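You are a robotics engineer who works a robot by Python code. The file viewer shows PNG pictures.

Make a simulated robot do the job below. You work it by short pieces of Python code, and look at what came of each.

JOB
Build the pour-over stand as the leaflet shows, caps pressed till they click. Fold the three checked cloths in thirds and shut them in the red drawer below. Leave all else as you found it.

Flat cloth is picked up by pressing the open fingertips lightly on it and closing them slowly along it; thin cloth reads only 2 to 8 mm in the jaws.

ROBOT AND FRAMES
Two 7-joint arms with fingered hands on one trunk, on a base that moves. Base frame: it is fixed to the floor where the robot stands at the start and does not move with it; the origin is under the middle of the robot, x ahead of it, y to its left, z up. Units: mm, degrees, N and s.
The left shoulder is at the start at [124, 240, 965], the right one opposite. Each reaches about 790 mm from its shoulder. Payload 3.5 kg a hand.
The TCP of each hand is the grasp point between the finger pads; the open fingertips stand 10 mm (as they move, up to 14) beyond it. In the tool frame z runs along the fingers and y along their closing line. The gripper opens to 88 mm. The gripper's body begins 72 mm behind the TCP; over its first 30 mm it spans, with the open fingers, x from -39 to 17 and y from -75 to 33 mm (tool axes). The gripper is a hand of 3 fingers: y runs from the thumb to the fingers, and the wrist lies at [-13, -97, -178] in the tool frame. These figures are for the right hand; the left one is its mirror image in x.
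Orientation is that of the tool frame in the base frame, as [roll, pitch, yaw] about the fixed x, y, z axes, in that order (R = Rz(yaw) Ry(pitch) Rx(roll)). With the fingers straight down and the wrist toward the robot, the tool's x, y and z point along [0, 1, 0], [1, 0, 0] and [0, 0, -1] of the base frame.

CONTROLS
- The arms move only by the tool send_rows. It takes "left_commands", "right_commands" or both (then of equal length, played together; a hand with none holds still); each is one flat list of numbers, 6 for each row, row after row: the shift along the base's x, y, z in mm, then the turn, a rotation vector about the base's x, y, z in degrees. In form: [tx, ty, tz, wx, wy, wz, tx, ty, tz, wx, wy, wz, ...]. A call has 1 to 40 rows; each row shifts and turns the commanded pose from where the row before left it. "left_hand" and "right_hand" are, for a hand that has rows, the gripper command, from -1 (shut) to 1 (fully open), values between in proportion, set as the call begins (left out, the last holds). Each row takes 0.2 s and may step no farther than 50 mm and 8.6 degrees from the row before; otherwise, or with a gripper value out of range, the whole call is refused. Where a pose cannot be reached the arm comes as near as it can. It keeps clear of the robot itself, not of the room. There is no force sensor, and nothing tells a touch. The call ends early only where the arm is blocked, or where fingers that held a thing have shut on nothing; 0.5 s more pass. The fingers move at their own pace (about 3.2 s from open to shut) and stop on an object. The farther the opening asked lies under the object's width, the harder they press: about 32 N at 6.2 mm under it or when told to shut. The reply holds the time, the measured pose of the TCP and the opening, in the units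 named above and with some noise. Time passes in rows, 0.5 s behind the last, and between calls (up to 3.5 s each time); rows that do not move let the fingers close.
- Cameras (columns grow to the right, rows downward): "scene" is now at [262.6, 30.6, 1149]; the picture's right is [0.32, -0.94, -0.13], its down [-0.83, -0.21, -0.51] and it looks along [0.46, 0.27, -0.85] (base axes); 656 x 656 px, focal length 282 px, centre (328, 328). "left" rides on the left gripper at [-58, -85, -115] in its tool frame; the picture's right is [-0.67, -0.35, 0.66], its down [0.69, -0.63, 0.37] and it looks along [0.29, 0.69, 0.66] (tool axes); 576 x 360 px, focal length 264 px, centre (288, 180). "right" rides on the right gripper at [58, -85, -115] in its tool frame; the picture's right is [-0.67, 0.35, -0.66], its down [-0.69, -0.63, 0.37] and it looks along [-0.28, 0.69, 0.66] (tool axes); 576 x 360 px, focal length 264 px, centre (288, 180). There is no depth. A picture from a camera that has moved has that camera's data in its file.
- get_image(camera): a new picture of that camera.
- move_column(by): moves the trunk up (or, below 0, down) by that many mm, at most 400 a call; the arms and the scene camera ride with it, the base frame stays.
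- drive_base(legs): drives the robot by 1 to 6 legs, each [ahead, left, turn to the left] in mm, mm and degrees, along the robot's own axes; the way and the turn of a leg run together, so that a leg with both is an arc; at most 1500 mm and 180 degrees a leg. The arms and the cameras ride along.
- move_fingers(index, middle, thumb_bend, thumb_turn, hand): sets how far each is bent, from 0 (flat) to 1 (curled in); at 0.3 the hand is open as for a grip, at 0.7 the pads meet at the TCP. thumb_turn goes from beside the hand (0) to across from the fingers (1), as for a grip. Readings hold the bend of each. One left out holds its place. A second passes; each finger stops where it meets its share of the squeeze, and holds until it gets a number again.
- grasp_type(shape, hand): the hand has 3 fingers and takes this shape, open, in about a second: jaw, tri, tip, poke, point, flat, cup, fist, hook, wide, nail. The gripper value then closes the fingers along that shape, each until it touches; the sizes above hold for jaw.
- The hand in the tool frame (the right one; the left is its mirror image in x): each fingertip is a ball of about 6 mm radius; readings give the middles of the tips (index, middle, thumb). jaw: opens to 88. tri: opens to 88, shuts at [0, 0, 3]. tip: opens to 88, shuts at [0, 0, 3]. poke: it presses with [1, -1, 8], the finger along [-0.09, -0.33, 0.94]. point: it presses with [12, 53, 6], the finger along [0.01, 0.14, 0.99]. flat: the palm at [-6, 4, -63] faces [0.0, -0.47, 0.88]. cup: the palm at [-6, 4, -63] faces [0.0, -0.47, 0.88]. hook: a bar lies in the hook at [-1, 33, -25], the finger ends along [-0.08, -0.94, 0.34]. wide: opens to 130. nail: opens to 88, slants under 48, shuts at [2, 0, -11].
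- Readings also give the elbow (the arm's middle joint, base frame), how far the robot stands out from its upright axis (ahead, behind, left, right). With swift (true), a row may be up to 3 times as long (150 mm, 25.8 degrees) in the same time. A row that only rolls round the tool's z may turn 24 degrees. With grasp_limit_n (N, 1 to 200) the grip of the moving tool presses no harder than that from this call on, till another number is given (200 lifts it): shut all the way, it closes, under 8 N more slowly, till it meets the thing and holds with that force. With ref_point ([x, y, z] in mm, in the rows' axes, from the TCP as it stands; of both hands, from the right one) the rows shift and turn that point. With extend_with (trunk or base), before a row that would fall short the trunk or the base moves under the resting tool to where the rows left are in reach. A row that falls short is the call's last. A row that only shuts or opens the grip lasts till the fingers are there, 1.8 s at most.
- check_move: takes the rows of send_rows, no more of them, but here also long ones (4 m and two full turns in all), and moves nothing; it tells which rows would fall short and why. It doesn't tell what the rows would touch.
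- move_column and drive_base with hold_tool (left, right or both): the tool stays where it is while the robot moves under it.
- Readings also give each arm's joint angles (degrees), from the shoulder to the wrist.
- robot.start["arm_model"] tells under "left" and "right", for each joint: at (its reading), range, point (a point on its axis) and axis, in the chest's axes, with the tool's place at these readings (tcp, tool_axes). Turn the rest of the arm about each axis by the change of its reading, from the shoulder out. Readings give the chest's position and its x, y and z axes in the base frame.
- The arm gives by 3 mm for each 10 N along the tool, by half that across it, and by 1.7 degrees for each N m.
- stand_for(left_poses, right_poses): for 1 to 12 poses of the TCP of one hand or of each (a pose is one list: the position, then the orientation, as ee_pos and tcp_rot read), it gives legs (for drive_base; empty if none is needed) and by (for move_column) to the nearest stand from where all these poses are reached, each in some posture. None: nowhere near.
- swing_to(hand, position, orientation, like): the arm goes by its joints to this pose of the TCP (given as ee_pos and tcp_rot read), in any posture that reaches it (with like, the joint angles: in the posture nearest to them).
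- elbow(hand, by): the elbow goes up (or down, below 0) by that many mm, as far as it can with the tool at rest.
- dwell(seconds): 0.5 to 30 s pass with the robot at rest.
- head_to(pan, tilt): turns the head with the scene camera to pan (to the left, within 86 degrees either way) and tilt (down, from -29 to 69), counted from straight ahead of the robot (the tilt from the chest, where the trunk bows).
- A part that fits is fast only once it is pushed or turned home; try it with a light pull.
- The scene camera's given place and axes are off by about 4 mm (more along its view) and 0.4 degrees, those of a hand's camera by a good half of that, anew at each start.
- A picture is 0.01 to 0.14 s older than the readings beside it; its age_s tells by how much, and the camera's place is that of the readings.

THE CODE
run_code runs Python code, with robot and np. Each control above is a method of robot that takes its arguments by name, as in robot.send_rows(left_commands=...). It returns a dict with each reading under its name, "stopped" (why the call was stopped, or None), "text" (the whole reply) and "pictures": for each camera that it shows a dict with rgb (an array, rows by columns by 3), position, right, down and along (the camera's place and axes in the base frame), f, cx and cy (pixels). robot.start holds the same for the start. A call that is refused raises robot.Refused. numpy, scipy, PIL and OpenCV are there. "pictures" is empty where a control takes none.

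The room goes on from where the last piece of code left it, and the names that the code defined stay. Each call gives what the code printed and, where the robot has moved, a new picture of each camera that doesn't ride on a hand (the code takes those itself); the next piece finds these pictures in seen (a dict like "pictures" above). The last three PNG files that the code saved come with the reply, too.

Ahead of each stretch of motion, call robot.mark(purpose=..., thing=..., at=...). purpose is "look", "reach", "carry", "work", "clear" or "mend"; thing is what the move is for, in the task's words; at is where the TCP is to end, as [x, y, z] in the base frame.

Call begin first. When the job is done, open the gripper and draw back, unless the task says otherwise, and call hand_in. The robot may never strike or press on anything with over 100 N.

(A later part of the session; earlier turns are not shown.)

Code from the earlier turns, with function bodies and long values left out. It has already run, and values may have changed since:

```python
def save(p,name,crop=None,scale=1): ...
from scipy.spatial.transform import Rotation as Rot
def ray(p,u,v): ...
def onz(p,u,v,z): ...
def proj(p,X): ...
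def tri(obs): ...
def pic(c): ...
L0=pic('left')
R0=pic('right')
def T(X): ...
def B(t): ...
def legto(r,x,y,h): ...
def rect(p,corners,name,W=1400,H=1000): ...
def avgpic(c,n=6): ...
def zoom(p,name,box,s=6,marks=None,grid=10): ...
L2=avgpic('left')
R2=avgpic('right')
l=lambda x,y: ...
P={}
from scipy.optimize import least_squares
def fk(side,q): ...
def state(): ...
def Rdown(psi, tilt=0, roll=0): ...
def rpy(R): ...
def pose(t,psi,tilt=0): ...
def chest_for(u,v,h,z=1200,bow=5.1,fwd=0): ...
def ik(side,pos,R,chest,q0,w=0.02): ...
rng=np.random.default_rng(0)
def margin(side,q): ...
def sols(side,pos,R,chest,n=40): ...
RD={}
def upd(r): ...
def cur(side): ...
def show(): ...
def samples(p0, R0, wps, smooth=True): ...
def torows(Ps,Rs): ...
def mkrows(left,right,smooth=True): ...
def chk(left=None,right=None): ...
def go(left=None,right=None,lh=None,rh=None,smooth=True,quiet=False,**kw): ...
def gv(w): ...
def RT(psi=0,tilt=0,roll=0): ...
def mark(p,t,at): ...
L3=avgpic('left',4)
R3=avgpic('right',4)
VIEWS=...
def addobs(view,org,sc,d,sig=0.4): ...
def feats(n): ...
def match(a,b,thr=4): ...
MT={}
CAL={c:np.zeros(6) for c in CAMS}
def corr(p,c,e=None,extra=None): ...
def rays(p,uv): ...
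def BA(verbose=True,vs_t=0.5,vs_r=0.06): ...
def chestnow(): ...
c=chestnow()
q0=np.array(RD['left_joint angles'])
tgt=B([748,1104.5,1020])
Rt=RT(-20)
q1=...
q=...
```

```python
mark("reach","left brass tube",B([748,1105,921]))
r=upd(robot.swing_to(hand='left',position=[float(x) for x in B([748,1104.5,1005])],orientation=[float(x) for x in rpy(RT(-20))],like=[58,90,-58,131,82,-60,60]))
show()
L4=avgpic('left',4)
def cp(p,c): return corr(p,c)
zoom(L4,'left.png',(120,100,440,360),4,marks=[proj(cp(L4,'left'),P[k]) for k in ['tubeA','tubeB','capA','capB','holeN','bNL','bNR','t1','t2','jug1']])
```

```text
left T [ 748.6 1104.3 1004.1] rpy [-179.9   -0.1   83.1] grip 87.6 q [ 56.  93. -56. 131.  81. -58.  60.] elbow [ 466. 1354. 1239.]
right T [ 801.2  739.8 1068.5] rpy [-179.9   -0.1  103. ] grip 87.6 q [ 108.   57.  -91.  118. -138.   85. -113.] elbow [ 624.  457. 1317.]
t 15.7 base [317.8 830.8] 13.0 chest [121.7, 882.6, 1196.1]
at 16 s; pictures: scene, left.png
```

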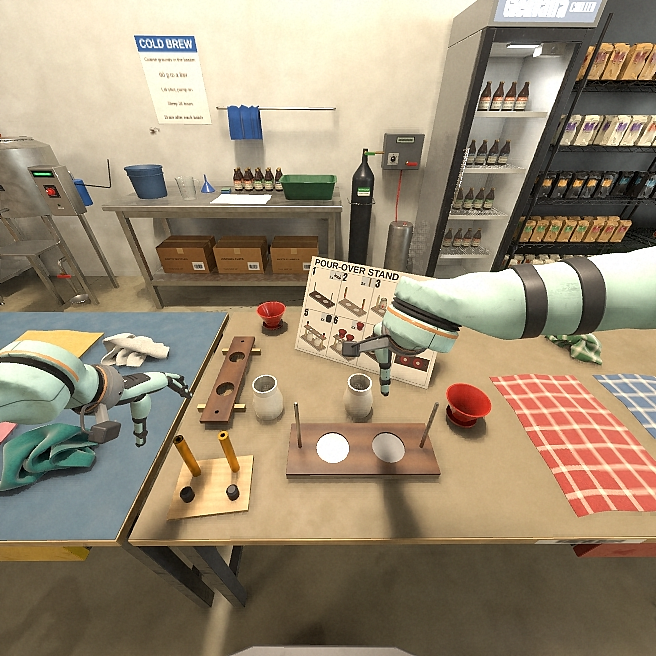

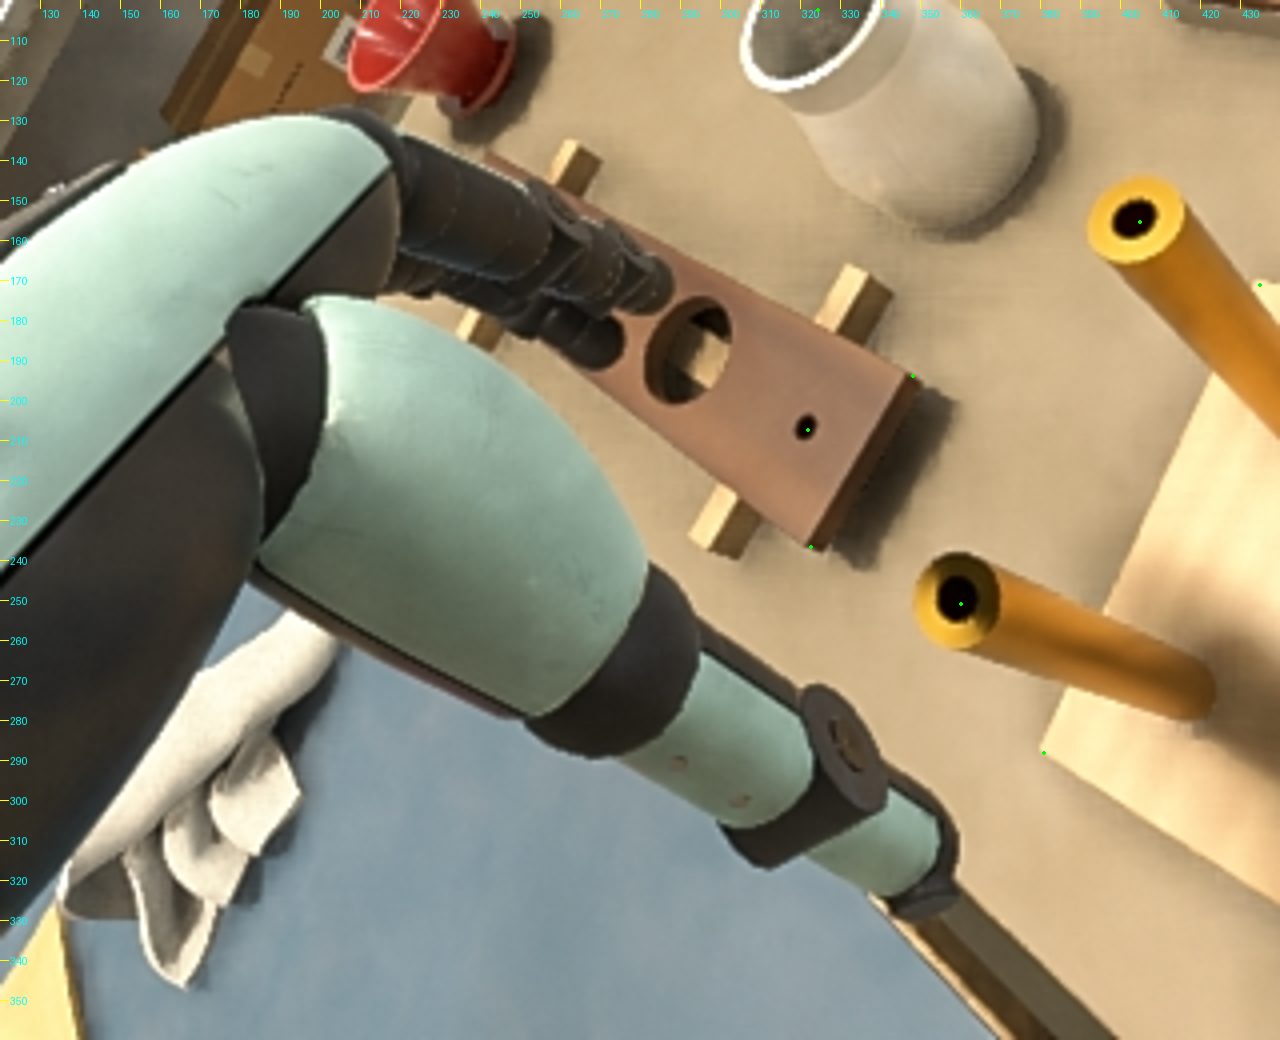

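```python
from scipy.ndimage import map_coordinates,gaussian_filter
def basis(n):
    n=np.array(n,float)/np.linalg.norm(n);a=np.cross(n,[0,1,0] if abs(n[1])<.9 else [1,0,0]);a/=np.linalg.norm(a);return a,np.cross(n,a),n
def c_circle(p,c,r,n=(0,0,1),N=48,a0=0,a1=360):
    a,b,_=basis(n);t=np.radians(np.linspace(a0,a1,N,endpoint=False))
    X=lambda t:np.array(c)[None]+r*(np.outer(np.cos(t),a)+np.outer(np.sin(t),b))
    u=proj(p,X(t));d=proj(p,X(t+.01))-u;d/=np.linalg.norm(d,axis=1)[:,None];return u,np.c_[d[:,1],-d[:,0]]
def c_line(p,A,Bp,N=20,s0=0.05,s1=0.95):
    s=np.linspace(s0,s1,N);A=np.array(A,float);Bp=np.array(Bp,float);u=proj(p,A[None]+np.outer(s,Bp-A));d=u[-1]-u[0];d/=np.linalg.norm(d);return u,np.tile([d[1],-d[0]],(N,1))
def c_cyl(p,A,Bp,r,N=20,s0=0.05,s1=0.95):
    A=np.array(A,float);Bp=np.array(Bp,float);ax=(Bp-A)/np.linalg.norm(Bp-A);w=np.array(p['position'])-A;w-=ax*(w@ax);D=np.linalg.norm(w);w/=D;sd=np.cross(ax,w);k=r/D
    o=[c_line(p,A+r*(k*w+sg*np.sqrt(1-k*k)*sd),Bp+r*(k*w+sg*np.sqrt(1-k*k)*sd),N,s0,s1) for sg in(1,-1)]
    return np.r_[o[0][0],o[1][0]],np.r_[o[0][1],o[1][1]]
def c_arc(p,c,r,n=(0,0,1),near=True,N=20,half=70):
    a,b,_=basis(n);w=np.array(p['position'])-np.array(c);t=np.degrees(np.arctan2(w@b,w@a))+(0 if near else 180);return c_circle(p,c,r,n,N,t-half,t+half)
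def cat(*cs): return np.concatenate([c[0] for c in cs]),np.concatenate([c[1] for c in cs])
def findedge(p,u,nm,sr):
    im=np.array(p['rgb'],float);s=np.arange(-sr-1,sr+1.01,0.125);tg=np.c_[-nm[:,1],nm[:,0]]
    prof=0
    for o in(-.7,0,.7):
        xy=u[:,None]+nm[:,None]*s[None,:,None]+tg[:,None]*o
        prof=prof+np.stack([map_coordinates(im[...,k],[xy[...,1]-.5,xy[...,0]-.5],order=1,mode='nearest') for k in range(3)],-1)/3
    from scipy.ndimage import gaussian_filter1d
    g=np.linalg.norm(gaussian_filter1d(prof,4,axis=1,order=1),axis=2)*8
    g[:,:8]=0;g[:,-8:]=0;i=g.argmax(1);w=g.max(1)
    H,W=im.shape[:2];ok=(i>8)&(i<len(s)-9)&(u[:,0]>2)&(u[:,0]<W-2)&(u[:,1]>2)&(u[:,1]<H-2)&(w>4)
    return u+nm*s[i][:,None],ok*np.minimum(1,w/15)
def edgefit(models,x0,srs=(4,2.5,1.5),prior=None,draw=None):
    x=np.array(x0,float)
    for sr in srs:
        E=[findedge(p,*fn(p,x),sr) for p,fn in models]
        def f(x):
            r=[]
            for (p,fn),(e,w) in zip(models,E):
                u,nm=fn(p,x);r.append(((u-e)*nm).sum(1)*w/0.3)
            if prior is not None: r.append(np.atleast_1d(prior(x)))
            return np.concatenate(r)
        s=least_squares(f,x,loss='cauchy',f_scale=1.0);x=s.x
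    try: sd=np.sqrt(np.diag(np.linalg.inv(s.jac.T@s.jac)))
    except: sd=None
    edgefit.sd=sd;edgefit.med=np.median(np.abs(s.fun[s.fun!=0]))*.3;edgefit.E=E
    return x
def overlay(p,curves,name,s=6,pad=15,box=None):
    u=np.concatenate([c[0] for c in curves]);H,W=np.array(p['rgb']).shape[:2]
    if box is None: box=(int(max(0,u[:,0].min()-pad)),int(max(0,u[:,1].min()-pad)),int(min(W,u[:,0].max()+pad)),int(min(H,u[:,1].max()+pad)))
    s=max(1,min(s,int(1400/max(box[2]-box[0],box[3]-box[1]))))
    zoom(p,name,box,s,marks=u)
VIEWS['L4']=(L4,'left',2)
addobs('L4',(120,100),4,dict(tubeA=(957,599),tubeB=(1135,218),holeN=(806,427),bNL=(811,545),bNR=(911,372),t1=(1040,750),bigN=(689,350)))
for b in ['S3','L3','R3','L2']:
    m=[q for q in match('L4',b) if np.linalg.norm(q[0]-q[1])>1.5]
    if len(m)>=6: MT[('L4',b)]=m[:100]
C=BA(verbose=False,vs_t=0.5,vs_r=0.08);print(CAL)
np.set_printoptions(precision=2)
for k in ['tubeA','tubeB']:
    x=edgefit([(C['L4'],lambda p,x:cat(c_circle(p,[x[0],x[1],P[k][2]],x[2]),c_circle(p,[x[0],x[1],P[k][2]],x[3])))],[P[k][0],P[k][1],9,4.6],srs=(2,1.5));print(k,T(P[k]),T([x[0],x[1],0]),x[2:]*2,edgefit.med)
x=edgefit([(C['R3'],lambda p,x:c_cyl(p,[x[0],x[1],825],[x[0],x[1],965],x[2])),(C['L2'],lambda p,x:c_cyl(p,[x[0],x[1],825],[x[0],x[1],965],x[2])),(C['R2'],lambda p,x:c_cyl(p,[x[0],x[1],825],[x[0],x[1],880],x[2]))],[P['rodLtop'][0],P['rodLtop'][1],4]);print('rod',T([x[0],x[1],0]),x[2]*2,T(P['rodLtop']))
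x=edgefit([(C[v],lambda p,x:c_circle(p,[x[0],x[1],P['holeN'][2]],x[2])) for v in('L3','L4')],[P['holeN'][0],P['holeN'][1],4.6],srs=(2,1.5));print('hole',T(P['holeN']),x[2]*2)
x=edgefit([(C[v],lambda p,x:c_circle(p,x[:3],x[3])) for v in('L2','L3','L4')],[*P['bigN'],22],srs=(2,1.5));print('big',T(x[:3]),x[3]*2)
for k,vs in [('jug1',['L2','L3','L4','R3','S3']),('jug2',['R2','R3','S3'])]:
    x=edgefit([(C[v],lambda p,x:c_circle(p,x[:3],x[3])) for v in vs],[*P[k],23],srs=(2,1.5));print(k,T(x[:3]),x[3]*2,edgefit.med);P[k]=x[:3]
np.set_printoptions(precision=1)
```

```text
{'scene': array([ 0.6, -0.2,  8.2,  0.4, -0. , -0.2]), 'left': array([-2. ,  1.6,  0.5,  0. ,  0.1,  0.1]), 'right': array([ 0.9,  1.7, -4.5, -0. ,  0. ,  0.1])}
tubeA [ 748.66 1105.71  935.12] [ 748.75 1105.74    0.  ] [17.63  8.45] 0.11508971920621412
tubeB [ 757.72 1026.2   934.87] [ 757.76 1026.35    0.  ] [17.86  8.24] 0.10302812466937475
rod [800.53 891.38   0.  ] 7.766950736367385 [800.09 891.01 974.59]
hole [ 885.36 1101.59  832.07] 8.83389477578738
big [ 957.84 1102.09  832.23] 46.04577197755799
jug1 [917.99 981.91 897.79] 49.871285795068886 0.11326717279878747
jug2 [923.98 752.2  897.54] 49.191498073018714 0.10918465202255503
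at 16 s; pictures: none, as the robot has not moved
```

```python
Rg=RT(-20);g=B([748.7,1105.7,920])-Rg[:,0]*1.3
mark("reach","left brass tube",g)
go(left=[(g+[0,0,30],Rg,25),(g,Rg,12)],lh=gv(36))
r=go(left=[('wait',4)],lh=-1,grasp_limit_n=18,smooth=False)
print(RD['left_fingertips'],RD['left_bend'])
L5=avgpic('left',4);zoom(L5,'left.png',(200,120,440,330),5)
```

```text
left T [ 747.9 1105.1  920.9] rpy [-179.9   -0.1   83.1] grip 35.9 q [ 46.  86. -60. 127.  62. -52.  64.] elbow [ 477. 1353. 1191.]
right T [ 801.2  739.8 1068.6] rpy [-179.9   -0.1  103. ] grip 87.6 q [ 108.   57.  -91.  118. -138.   85. -113.] elbow [ 624.  457. 1317.]
t 17.6 base [317.8 830.8] 13.0 chest [121.6, 882.7, 1196.1]
left T [ 748.1 1104.8  920.5] rpy [-180.    -0.1   83.1] grip 8.7 q [ 46.  86. -60. 127.  62. -52.  64.] elbow [ 477. 1353. 1190.]
right T [ 801.2  739.8 1068.6] rpy [-179.9   -0.1  103. ] grip 87.6 q [ 108.   57.  -91.  118. -138.   85. -113.] elbow [ 624.  457. 1317.]
t 19.9 base [317.8 830.8] 13.0 chest [121.6, 882.7, 1196.1]
[[-4.8, 10.8, 3.7], [10.3, 4.8, 1.8], [0.0, -13.1, 2.0]] [0.66, 0.71, 0.64, 1.0]
at 20 s; pictures: scene, left.png
```

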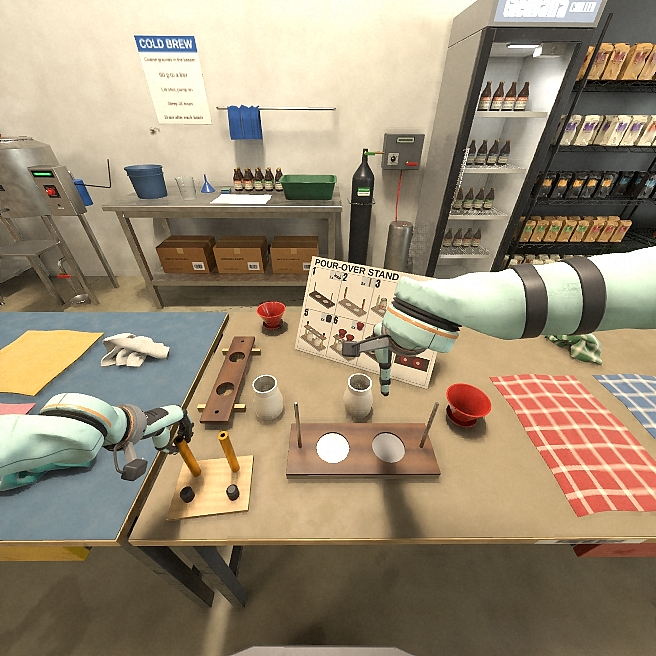

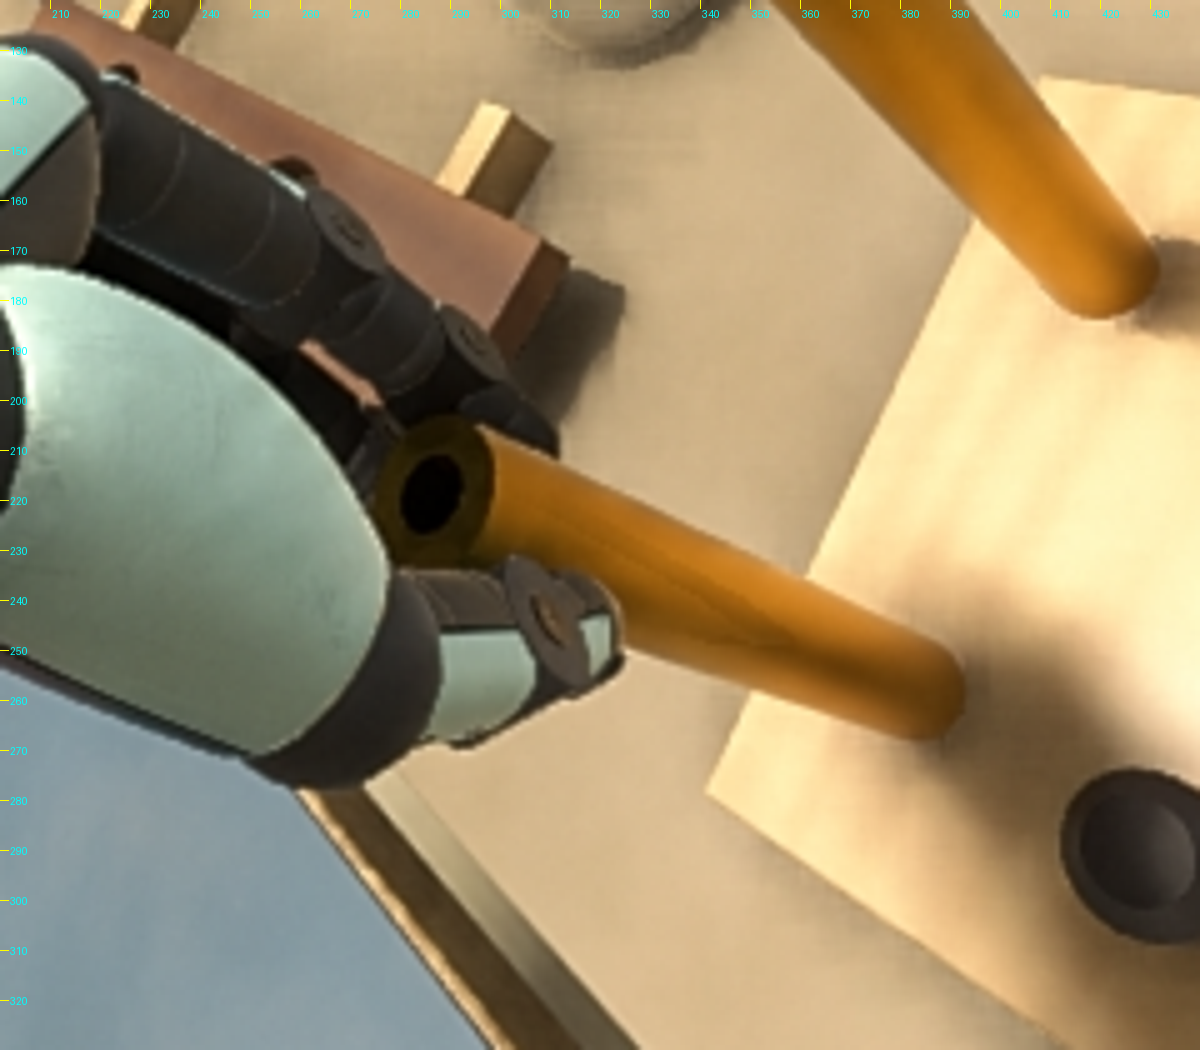

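```python
np.set_printoptions(precision=2)
c5=cp(L5,'left');p,R=cur('left')
def tubem(p,x,s0=0.35):
    A=x[:3];Bp=x[3:6]
    return cat(c_circle(p,A,x[7],A-Bp,24),c_cyl(p,A,Bp,x[6],20,s0,.95),c_arc(p,Bp,x[6],A-Bp))
x=edgefit([(c5,tubem)],[*B([748,1107,935]),*B([748.7,1105.7,809]),8.85,4.4],srs=(6,3,1.5),prior=lambda x:[(x[2]-935)/.2,(x[5]-809)/2,(x[6]-8.85)/.2])
print(T(x[:3]),T(x[3:6]),x[6:]*2,edgefit.med,edgefit.sd,'tool',R.T@(x[:3]-p),R.T@(x[3:6]-p))
overlay(c5,[tubem(c5,x)],'left.png')
x=edgefit([(c5,lambda p,x:cat(c_cyl(p,[x[0],x[1],935],x[:3],x[3],20,.3,.95),c_arc(p,x[:3],x[3]))),(C['L4'],lambda p,x:cat(c_cyl(p,[x[0],x[1],935],x[:3],x[3],20,.05,.95),c_arc(p,x[:3],x[3]))),(C['L3'],lambda p,x:cat(c_cyl(p,[x[0],x[1],935],x[:3],x[3],20,.25,.95),c_arc(p,x[:3],x[3])))],[*B([757.7,1026.3,809]),8.85]);print('tubeB bottom',T(x[:3]),x[3]*2,edgefit.med)
```

```text
[ 749.06 1105.07  935.01] [ 749.86 1105.2   808.47] [17.61  8.77] 0.11922306308461358 [0.2  0.11 0.2  0.78 0.39 1.94 0.06 0.05] tool [  0.62   0.83 -14.51] [  0.8    1.54 112.03]
tubeB bottom [ 757.13 1026.95  812.91] 17.51764446933567 0.12873859506911173
at 20 s; pictures: left.png
```

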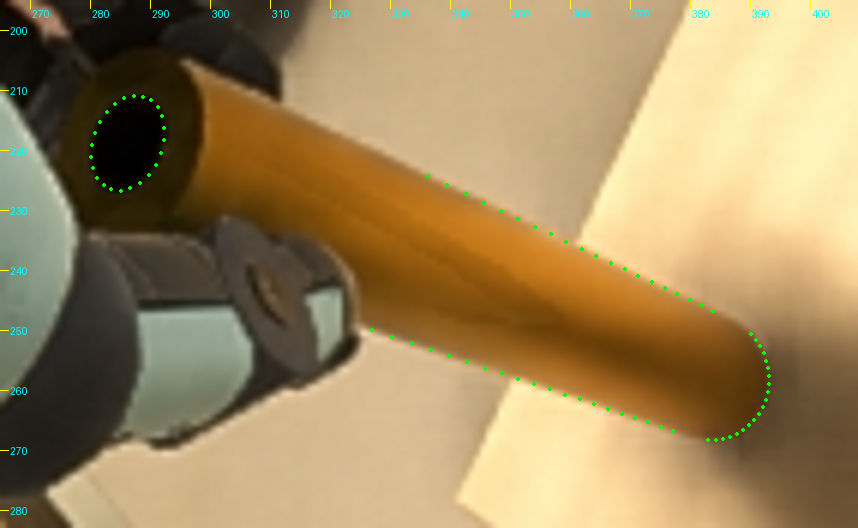

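```python
np.set_printoptions(precision=1)
def mount(side):
    p=pic(side);t,R=cur(side);return R.T@(np.array(p['position'])-t),R.T@np.array([p['right'],p['down'],p['along']]).T
MNT={s:mount(s) for s in['left','right']}
def vcam(side,t,R):
    o,M=MNT[side];M=R@M;return dict(position=t+R@o,right=M[:,0],down=M[:,1],along=M[:,2],f=263.9,cx=288,cy=180)
c=chestnow()
for t,ps,tl in [([815,720,1030],30,0),([815,720,1030],40,0),([790,740,1010],40,0),([790,750,1000],45,10),([790,760,990],45,20),([770,770,980],40,15),([760,780,980],35,15)]:
    R=RT(ps,tl);q,e,pts=ik('right',B(t),R,c,np.array(RD['right_joint angles']));vc=vcam('right',B(t),R);d=T(P['rodLtop']-vc['position'])
    print(t,ps,tl,q,round(e,1),'cam',T(vc['position']),'px',proj(vc,P['rodLtop']),'az,el',np.degrees([np.arctan2(d[1],d[0]),np.arctan2(d[2],np.hypot(d[0],d[1]))]),round(np.linalg.norm(d)))
```

```text
[815, 720, 1030] 30 0 [  97.3   64.   -90.3  114.1 -126.2   56.1 -142.1] 0.0 cam [ 712.7  728.3 1145.2] px [121.5  40.1] az,el [ 61.8 -42.7] 251
[815, 720, 1030] 40 0 [  94.6   64.9  -87.5  111.7 -116.8   51.5 -157.9] 0.0 cam [ 712.8  710.4 1145.2] px [161.9  47.2] az,el [ 64.2 -40.4] 263
[790, 740, 1010] 40 0 [  95.8   62.8  -91.5  116.8 -125.2   50.5 -146.3] 0.0 cam [ 687.8  730.4 1125.2] px [206.3  59.7] az,el [ 55.  -37.5] 247
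[790, 750, 1000] 45 10 [  93.2   64.9  -94.9  120.1 -138.9   37.  -133.9] 0.0 cam [ 675.8  718.3 1098.7] px [214.1  83.6] az,el [ 54.3 -30.3] 246
[790, 760, 990] 45 20 [  81.9   65.5  -88.6  123.  -162.9   35.5 -119.1] 0.0 cam [ 664.8  717.3 1069.3] px [209.6  99.5] az,el [ 52.1 -23.3] 240
[770, 770, 980] 40 15 [  79.5   61.6  -84.4  126.4 -163.    51.2 -123.7] 0.0 cam [ 647.2  743.1 1069.4] px [235.4  95.2] az,el [ 44. -24.] 233
[760, 780, 980] 35 15 [  70.5   57.6  -72.2  127.5 -163.    64.1 -132.8] 9.5 cam [ 635.3  763.9 1069.4] px [238.4 101.6] az,el [ 37.6 -24.5] 229
at 20 s; pictures: none, as the robot has not moved
```

```python
p,R=cur('left');Rp=RT(-45);tb=np.array([0.7,1.2,111.])
rodL=B([800.3,891.2,974.6]);g=rodL+[0,0,11]-Rp@tb
mark("carry","left brass tube",g)
go(left=[(p+[0,0,30],R,10),(p+[0,0,165],RT(-25),35),(g+[0,0,8],Rp,30),(g,Rp,8)],right=[(B([815,720,1030]),RT(35),15,5)])
print(RD['left_fingertips'])
L6=avgpic('left',4);R6=avgpic('right',4)
zoom(L6,'left.png',(260,170,460,330),6,marks=[proj(cp(L6,'left'),rodL)]);u=proj(cp(R6,'right'),rodL);zoom(R6,'right.png',(60,0,260,150),6,marks=[u])
```

```text
left T [ 798.1  891.5 1097.4] rpy [179.9   0.1  58.1] grip 6.4 q [ 84.  56. -59. 112. 100. -78.  53.] elbow [ 629. 1233. 1231.]
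right T [ 813.9  719.8 1031.6] rpy [-179.8   -0.2  137.8] grip 87.6 q [  97.   65.  -90.  114. -122.   54. -148.] elbow [ 604.  410. 1282.]
t 24.6 base [317.8 830.8] 13.0 chest [122.0, 881.6, 1198.5]
[[-7.7, 10.8, 4.2], [8.7, 2.5, 1.9], [-2.5, -12.4, 1.9]]
at 25 s; pictures: scene, left.png, right.png
```

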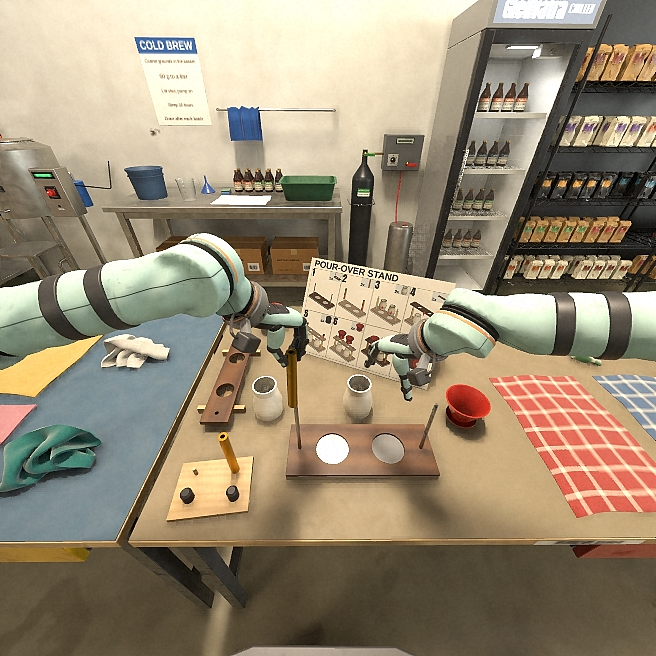

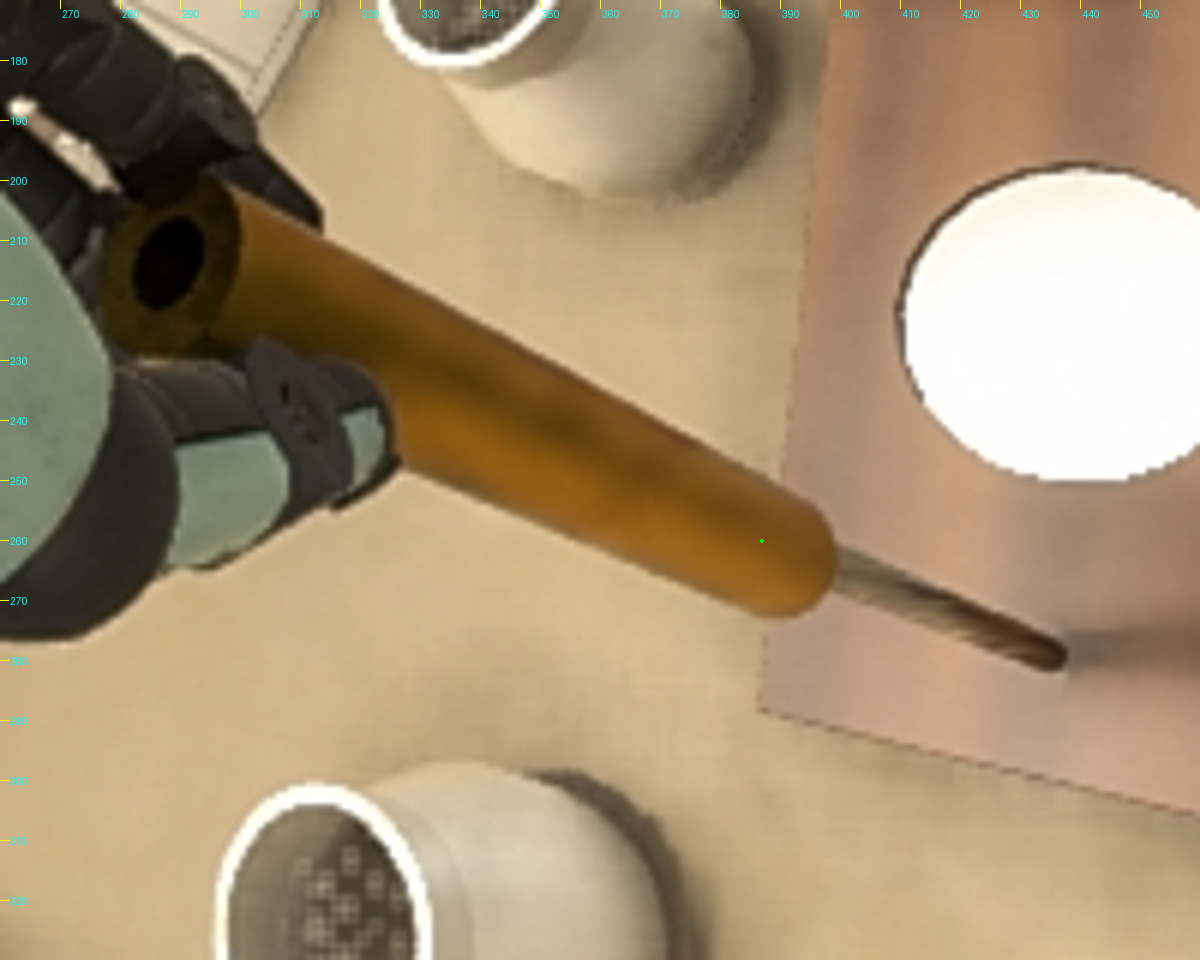

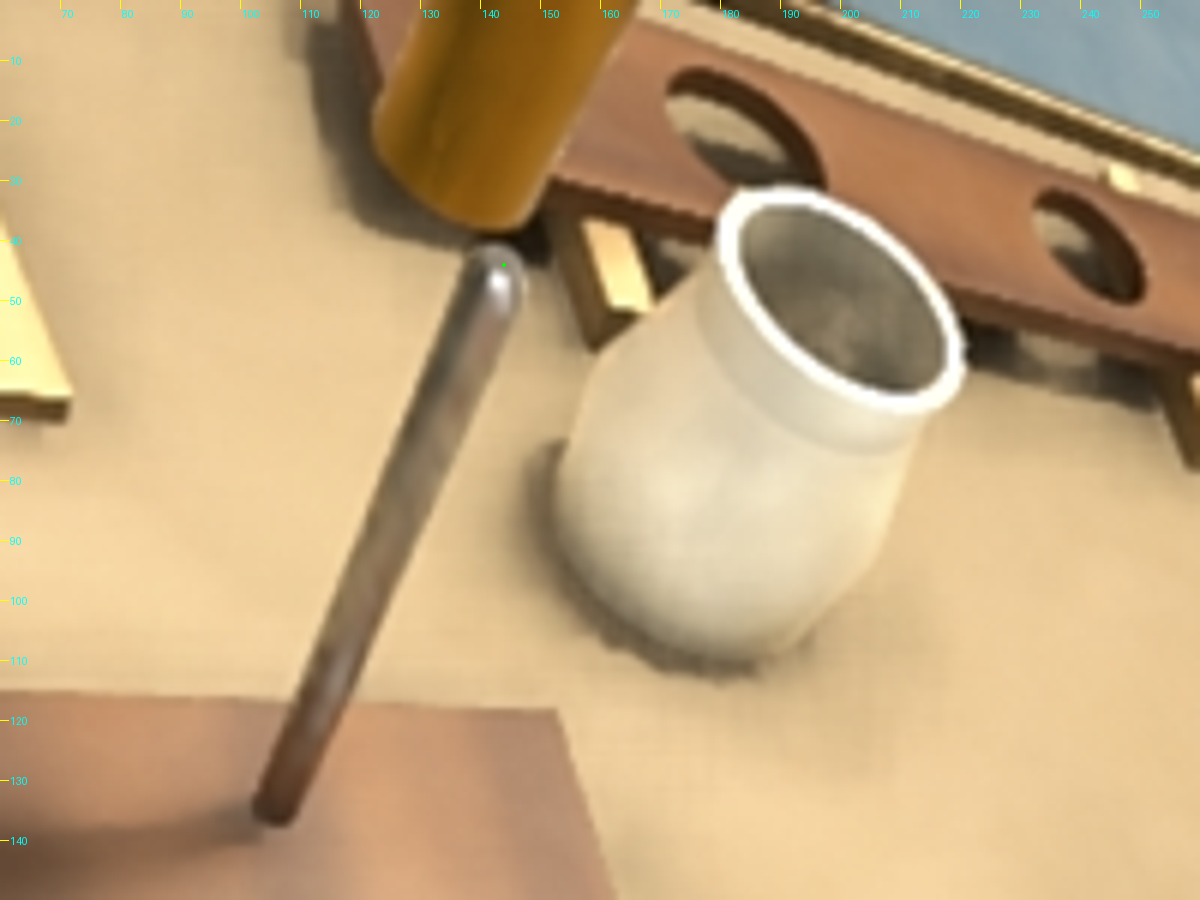

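```python
np.set_printoptions(precision=2)
cl,cr=cp(L6,'left'),cp(R6,'right');p,R=cur('left')
def fitrod(views,x0):
    x=edgefit([(c,lambda p,x,a=a,b=b:c_cyl(p,[x[0],x[1],a],[x[0],x[1],b],3.9)) for c,a,b in views],x0[:2],srs=(3,2,1.5));print('rod',T([*x,0]),edgefit.med);return x
xr=fitrod([(cl,828,930),(cr,828,962)],rodL)
top0=onz(cl,260+168/6,170+263/6,p[2]+14.5);bot0,e=tri([(cl,260+778/6,170+560/6),(cr,60+455/6,175/6)]);print(T(top0),T(bot0),e)
def tube2(p,x,s0=.4): return cat(c_cyl(p,x[:3],x[3:6],8.82,20,s0,.97),c_arc(p,x[3:6],8.82,x[:3]-x[3:6]))
ml=lambda p,x:cat(c_circle(p,x[:3],4.4,x[:3]-x[3:6],24),tube2(p,x));mr=lambda p,x:tube2(p,x,.72)
x=edgefit([(cl,ml),(cr,mr)],[*top0,*bot0],srs=(4,2.5,1.5),prior=lambda x:[(x[2]-p[2]-14.5)/1])
ax=(x[:3]-x[3:6]);print('top',T(x[:3]),'bot',T(x[3:6]),'len',np.linalg.norm(ax),'tilt',np.degrees(T(ax)[:2]/ax[2]),edgefit.med,edgefit.sd)
overlay(cl,[ml(cl,x),c_cyl(cl,[*xr,828],[*xr,930],3.9)],'left.png');overlay(cr,[mr(cr,x),c_cyl(cr,[*xr,828],[*xr,962],3.9)],'right.png')
```

```text
rod [799.71 890.77   0.  ] 0.24773500024000422
[ 798.2   888.66 1111.9 ] [793.13 894.37 984.38] [[0.5, 0.2], [0.6, 0.0]]
top [ 798.36  888.63 1111.75] bot [792.48 894.07 985.74] len 126.26852891557648 tilt [ 2.67 -2.48] 0.1369186429165498 [0.56 0.06 0.54 0.1  0.07 0.13]
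at 25 s; pictures: left.png, right.png
```

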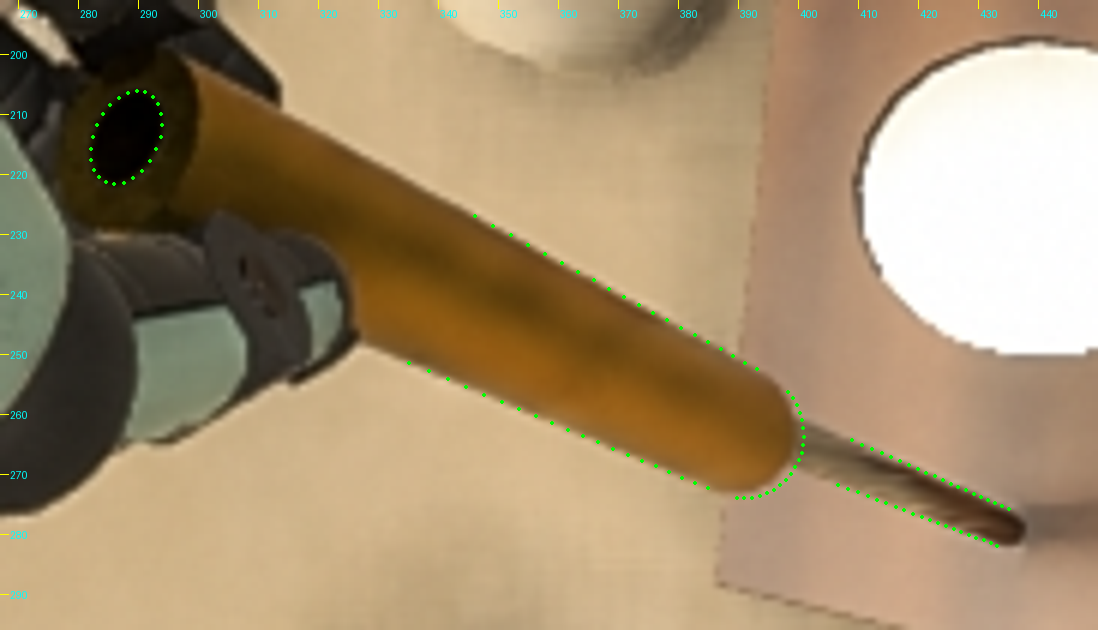

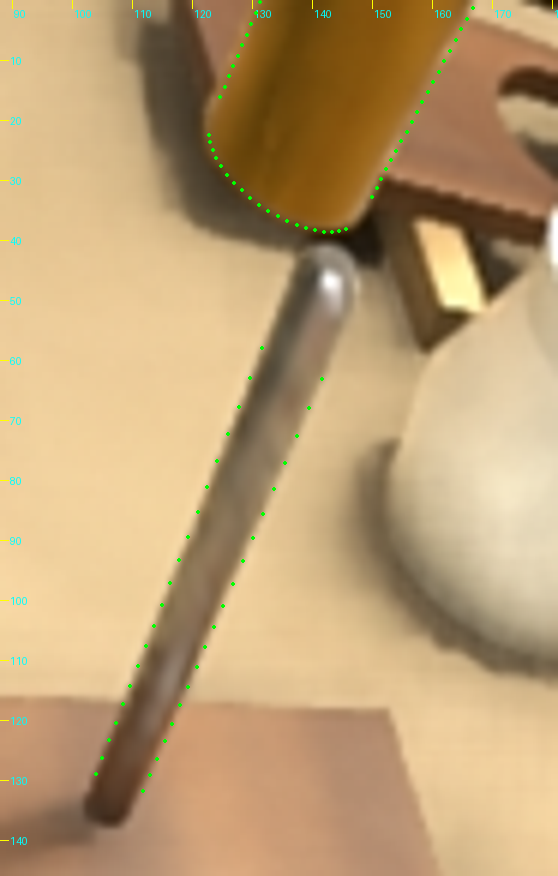

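```python
def upright(side,top,bot,goal):
    p,R=cur(side);a=(top-bot)/np.linalg.norm(top-bot);rv=np.cross(a,[0,0,1]);Q=Rot.from_rotvec(rv/np.linalg.norm(rv)*np.arcsin(np.linalg.norm(rv))).as_matrix()
    return goal-Q@(bot-p),Q@R
g,Rg=upright('left',x[:3],x[3:6],np.array([*xr,974.6+5]))
go(left=[(g,Rg,4,2)])
def meas_tube(hold,obs,rod,toptool,bottool,rodrange=((828,925),(828,960)),s_obs=.72):
    ph=cp(avgpic(hold,3),hold);po=cp(avgpic(obs,3),obs);p,R=cur(hold)
    xr=fitrod([(ph,*rodrange[0]),(po,*rodrange[1])],rod)
    def t2(p,x,s0,dz):
        d=(x[:3]-x[3:6])/np.linalg.norm(x[:3]-x[3:6]);return cat(c_cyl(p,x[:3],x[3:6],8.82,20,s0,.97),c_arc(p,x[3:6]+d*dz,8.82,d))
    ml=lambda p,x:cat(c_circle(p,x[:3],4.4,x[:3]-x[3:6],24),t2(p,x,.4,x[6]));mr=lambda p,x:t2(p,x,s_obs,0)
    x=edgefit([(ph,ml),(po,mr)],[*(p+R@toptool),*(p+R@bottool),0],srs=(5,2.5,1.5),prior=lambda x:[(x[2]-(p+R@toptool)[2])/1,x[6]/5])
    ax=(x[:3]-x[3:6]);print('top',T(x[:3]),'bot',T(x[3:6]),'off',T(x[3:6]-[*xr,974.6]),'len',np.linalg.norm(ax),'tilt',np.degrees(T(ax)[:2]/ax[2]),x[6],edgefit.med)
    overlay(ph,[ml(ph,x),c_cyl(ph,[*xr,828],[*xr,rodrange[0][1]],3.9)],'a.png',4);overlay(po,[mr(po,x),c_cyl(po,[*xr,828],[*xr,rodrange[1][1]],3.9)],'b.png')
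    return x,xr,R.T@(x[:3]-p),R.T@(x[3:6]-p),ph,po
tt,bt=R.T@(x[:3]-p),R.T@(x[3:6]-p)
x,xr,tt,bt,ph,po=meas_tube('left','right',rodL,tt,bt);print(RD['left_fingertips'])
```

```text
left T [ 800.26  893.58 1091.8 ] rpy [176.2   0.2  58.1] grip 6.4 q [ 81.  58. -58. 114.  95. -74.  53.] elbow [ 622. 1242. 1219.]
right T [ 813.91  720.17 1031.6 ] rpy [-179.8   -0.1  137.8] grip 87.6 q [  97.   65.  -90.  114. -122.   54. -148.] elbow [ 604.  410. 1281.]
t 25.3 base [317.77 830.8 ] 13.0 chest [121.9, 882.0, 1198.5]
rod [799.89 890.97   0.  ] 0.24092367613955112
top [ 801.26  890.79 1104.93] bot [799.75 892.43 980.19] off [-0.14  1.46  5.59] len 124.76296635191993 tilt [ 0.7  -0.76] 3.4125950074034206 0.12274584074314776
[[-7.7, 10.8, 4.2], [8.7, 2.5, 1.9], [-2.5, -12.4, 1.9]]
at 25 s; pictures: scene, a.png, b.png
```

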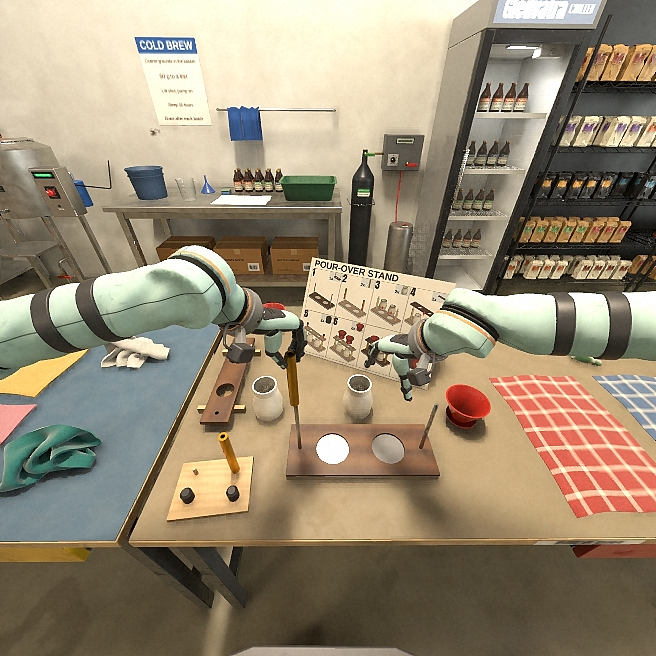

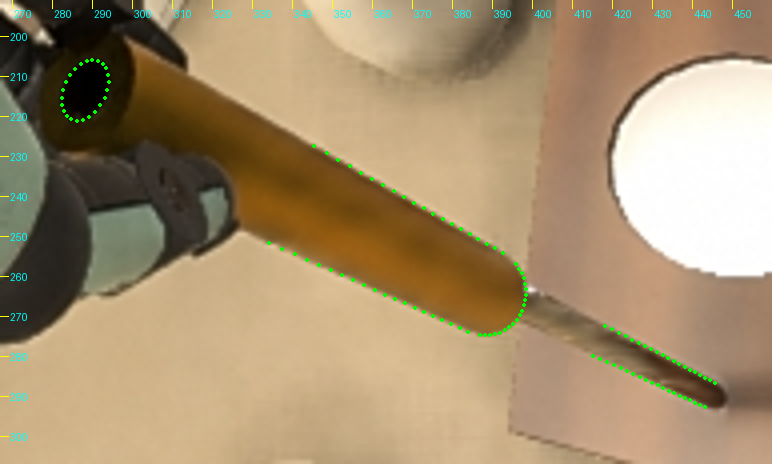

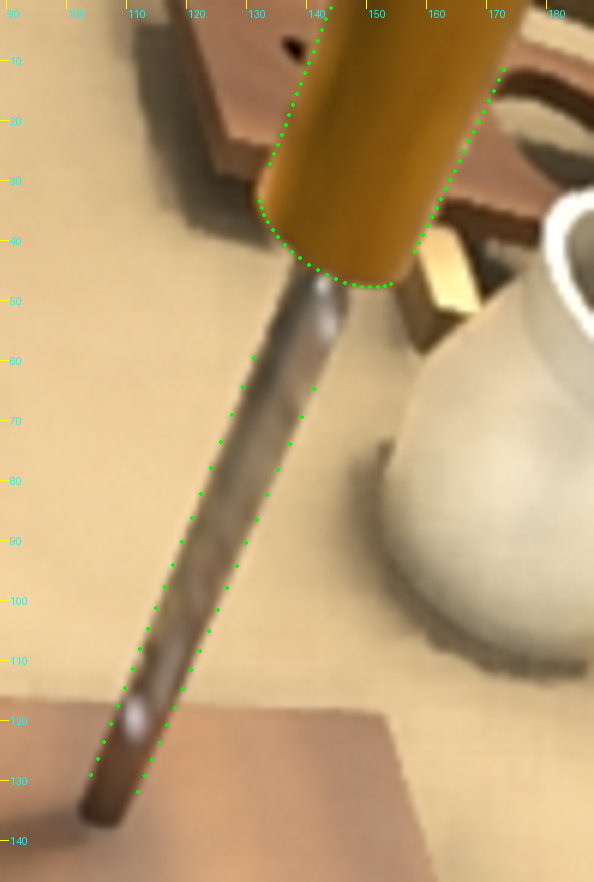

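```python
g,Rg=upright('left',x[:3],x[3:6],np.array([*xr,974.6+4]))
mark("work","left brass tube",g-[0,0,155])
go(left=[(g,Rg,2,1),('wait',1),(g-[0,0,9],Rg,2.5),(g-[0,0,24],Rg,5)])
x,xr,tt2,bt2,ph,po=meas_tube('left','right',rodL,tt,bt,rodrange=((828,900),(828,935)),s_obs=.55);print(RD['left_fingertips'],tt,tt2,bt,bt2)
```

```text
left T [ 799.7  893.4 1066. ] rpy [175.3   0.   58.1] grip 6.4 q [ 77.  57. -58. 116.  89. -72.  53.] elbow [ 619. 1245. 1202.]
right T [ 814.06  719.93 1031.5 ] rpy [-179.8   -0.2  137.8] grip 87.6 q [  97.   65.  -90.  114. -122.   54. -148.] elbow [ 604.  410. 1281.]
t 27.8 base [317.77 830.8 ] 13.0 chest [122.0, 881.7, 1198.5]
rod [799.85 890.89   0.  ] 0.13508706049419683
top [ 800.15  891.24 1079.71] bot [799.51 890.22 954.38] off [ -0.34  -0.67 -20.22] len 125.32943776391642 tilt [0.29 0.47] 3.883722602711025 0.11861655384221029
[[-7.4, 11.9, 3.1], [8.8, 4.2, 3.0], [-2.5, -12.4, 1.9]] [ -1.31   3.55 -12.92] [ -1.2    2.96 -13.51] [ -0.78  -6.95 111.4 ] [ -2.38  -7.04 111.41]
at 28 s; pictures: scene, a.png, b.png
```

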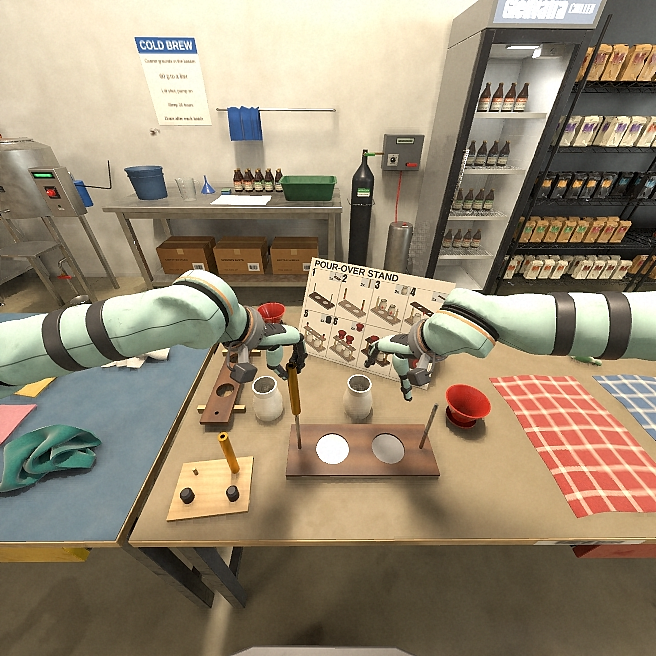

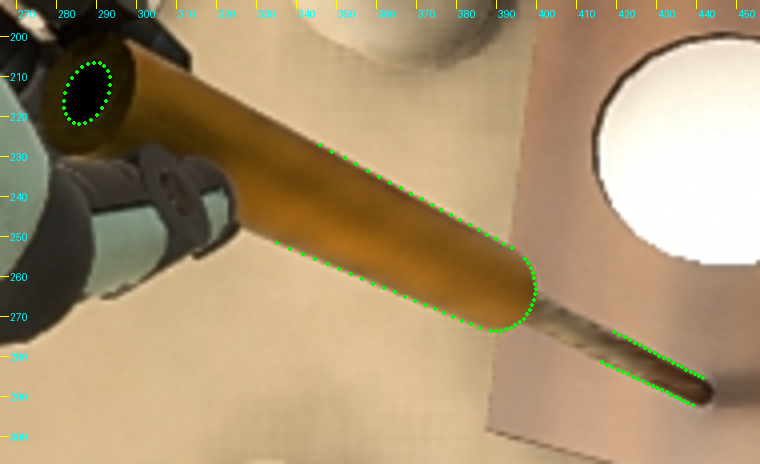

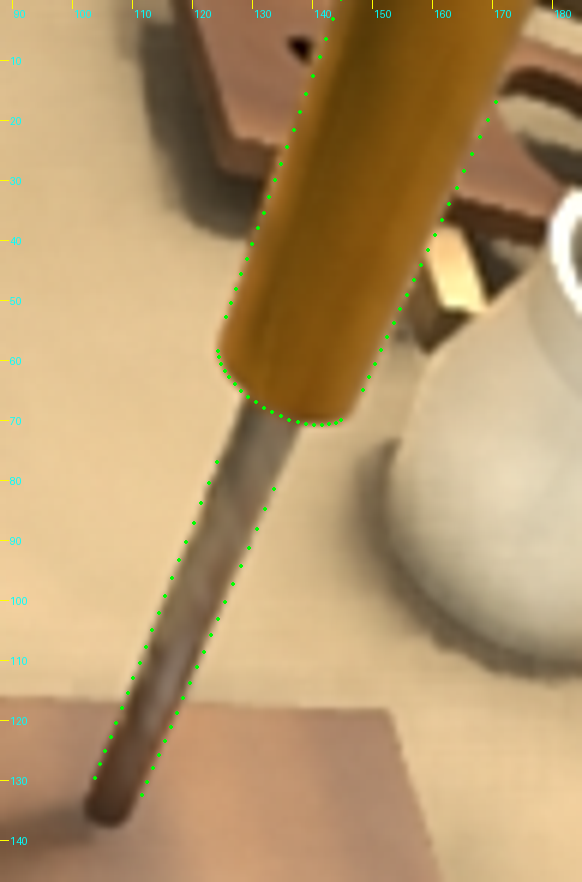

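```python
p,R=cur('left')
go(left=[(p-[0,0,120],R,15),(p-[0,0,132],R,4)])
Ra=avgpic('right',2);La=avgpic('left',2);zoom(Ra,'a.png',(60,20,260,170),5);zoom(La,'b.png',(240,160,440,310),5)
```

```text
left T [799.98 892.82 934.9 ] rpy [175.2  -0.1  58.1] grip 6.4 q [ 62.  51. -63. 112.  67. -62.  50.] elbow [ 606. 1241. 1118.]
right T [ 814.06  719.52 1031.5 ] rpy [-179.8   -0.2  137.8] grip 87.6 q [  97.   65.  -90.  114. -122.   54. -148.] elbow [ 604.  410. 1282.]
t 30.7 base [317.77 830.8 ] 13.0 chest [122.3, 881.3, 1198.5]
at 31 s; pictures: scene, a.png, b.png
```

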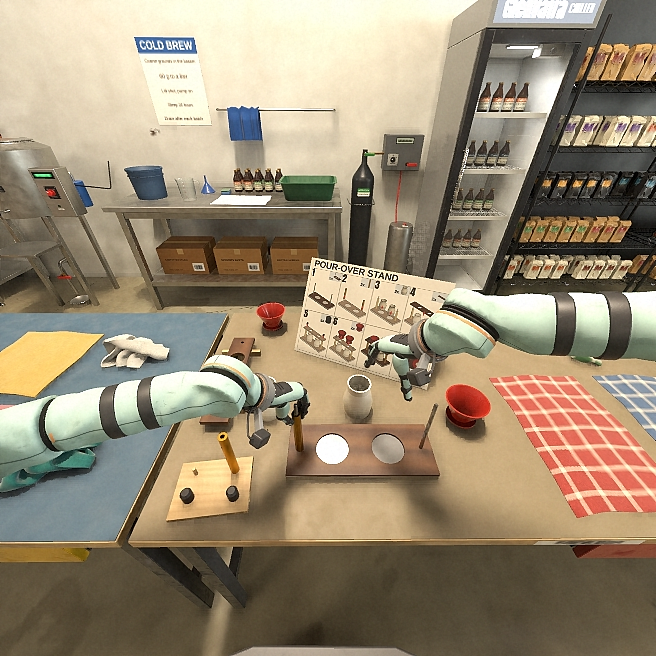

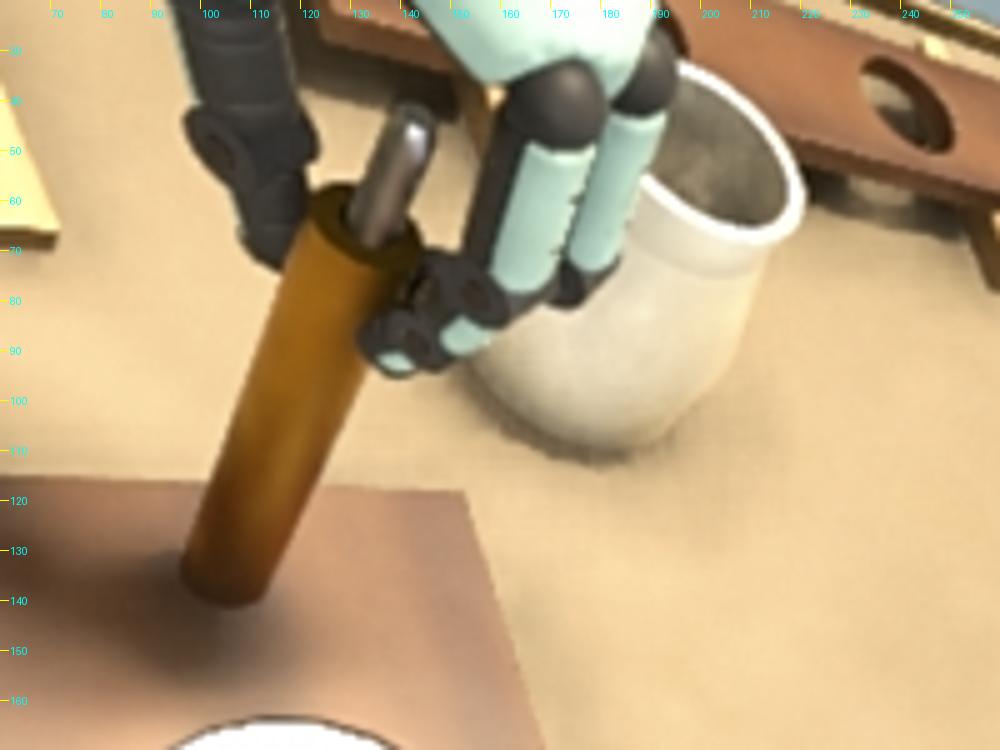

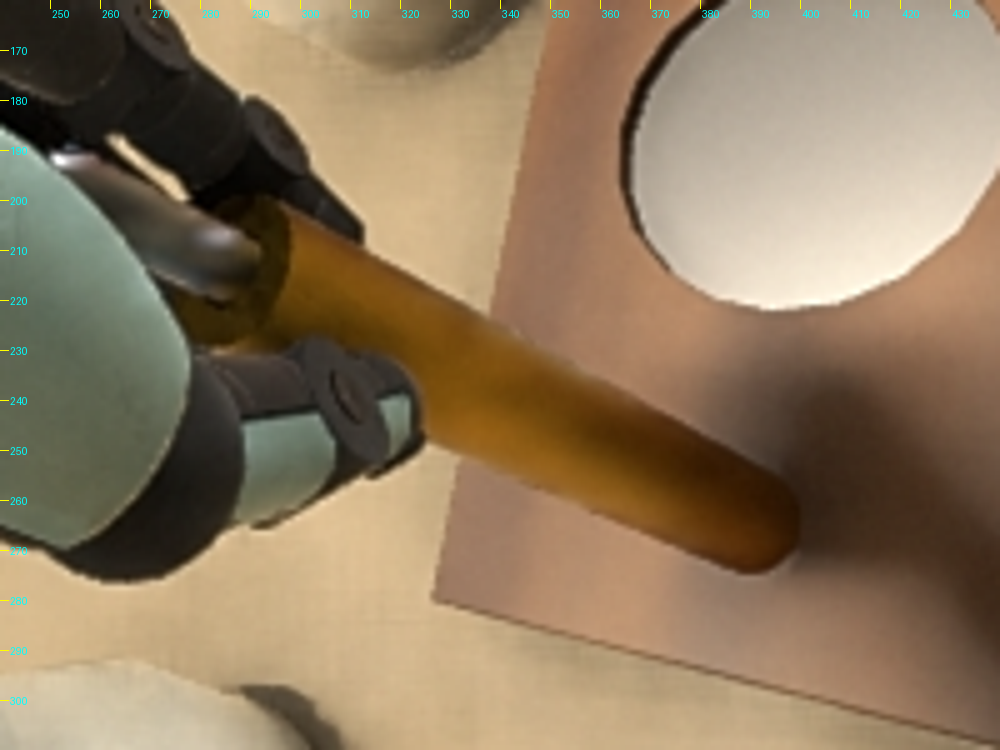

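```python
p,R=cur('left')
mark("clear","left brass tube",B([890,1165,1050]))
go(left=[('wait',3)],lh=gv(50),smooth=False,quiet=True)
mark("reach","right brass tube",B([757.7,1026.4,920]))
Rg=RT(45);gB=B([757.7,1026.4,920])+Rg[:,0]*2
go(left=[(p+[0,0,75],R,25),(B([890,1165,1050]),RT(-45),40)],right=[('wait',5),(B([770,970,1031]),RT(43),40),(gB+[0,0,70],Rg,25)],rh=gv(40))
R7=avgpic('right',4);L7=avgpic('left',4)
zoom(R7,'right.png',(60,100,380,360),4,marks=[proj(cp(R7,'right'),P[k]) for k in ['tubeB','capA','capB','holeN','bNL','bNR','t1','t2','t4']])
zoom(L7,'left.png',(200,0,576,360),3,marks=[proj(cp(L7,'left'),P[k]) for k in P])
```

```text
left T [ 889.55 1165.21 1049.9 ] rpy [179.8   0.2  58. ] grip 49.2 q [ 65.  74. -49.  81. 125. -74.  -7.] elbow [ 550. 1314. 1202.]
right T [ 756.76 1027.42  989.9 ] rpy [179.8   0.1 148.3] grip 39.3 q [ 104.   12.  -89.   84. -131.   60. -134.] elbow [ 667.  671. 1245.]
t 37.2 base [317.77 830.8 ] 13.0 chest [121.3, 883.9, 1198.5]
at 37 s; pictures: scene, right.png, left.png
```

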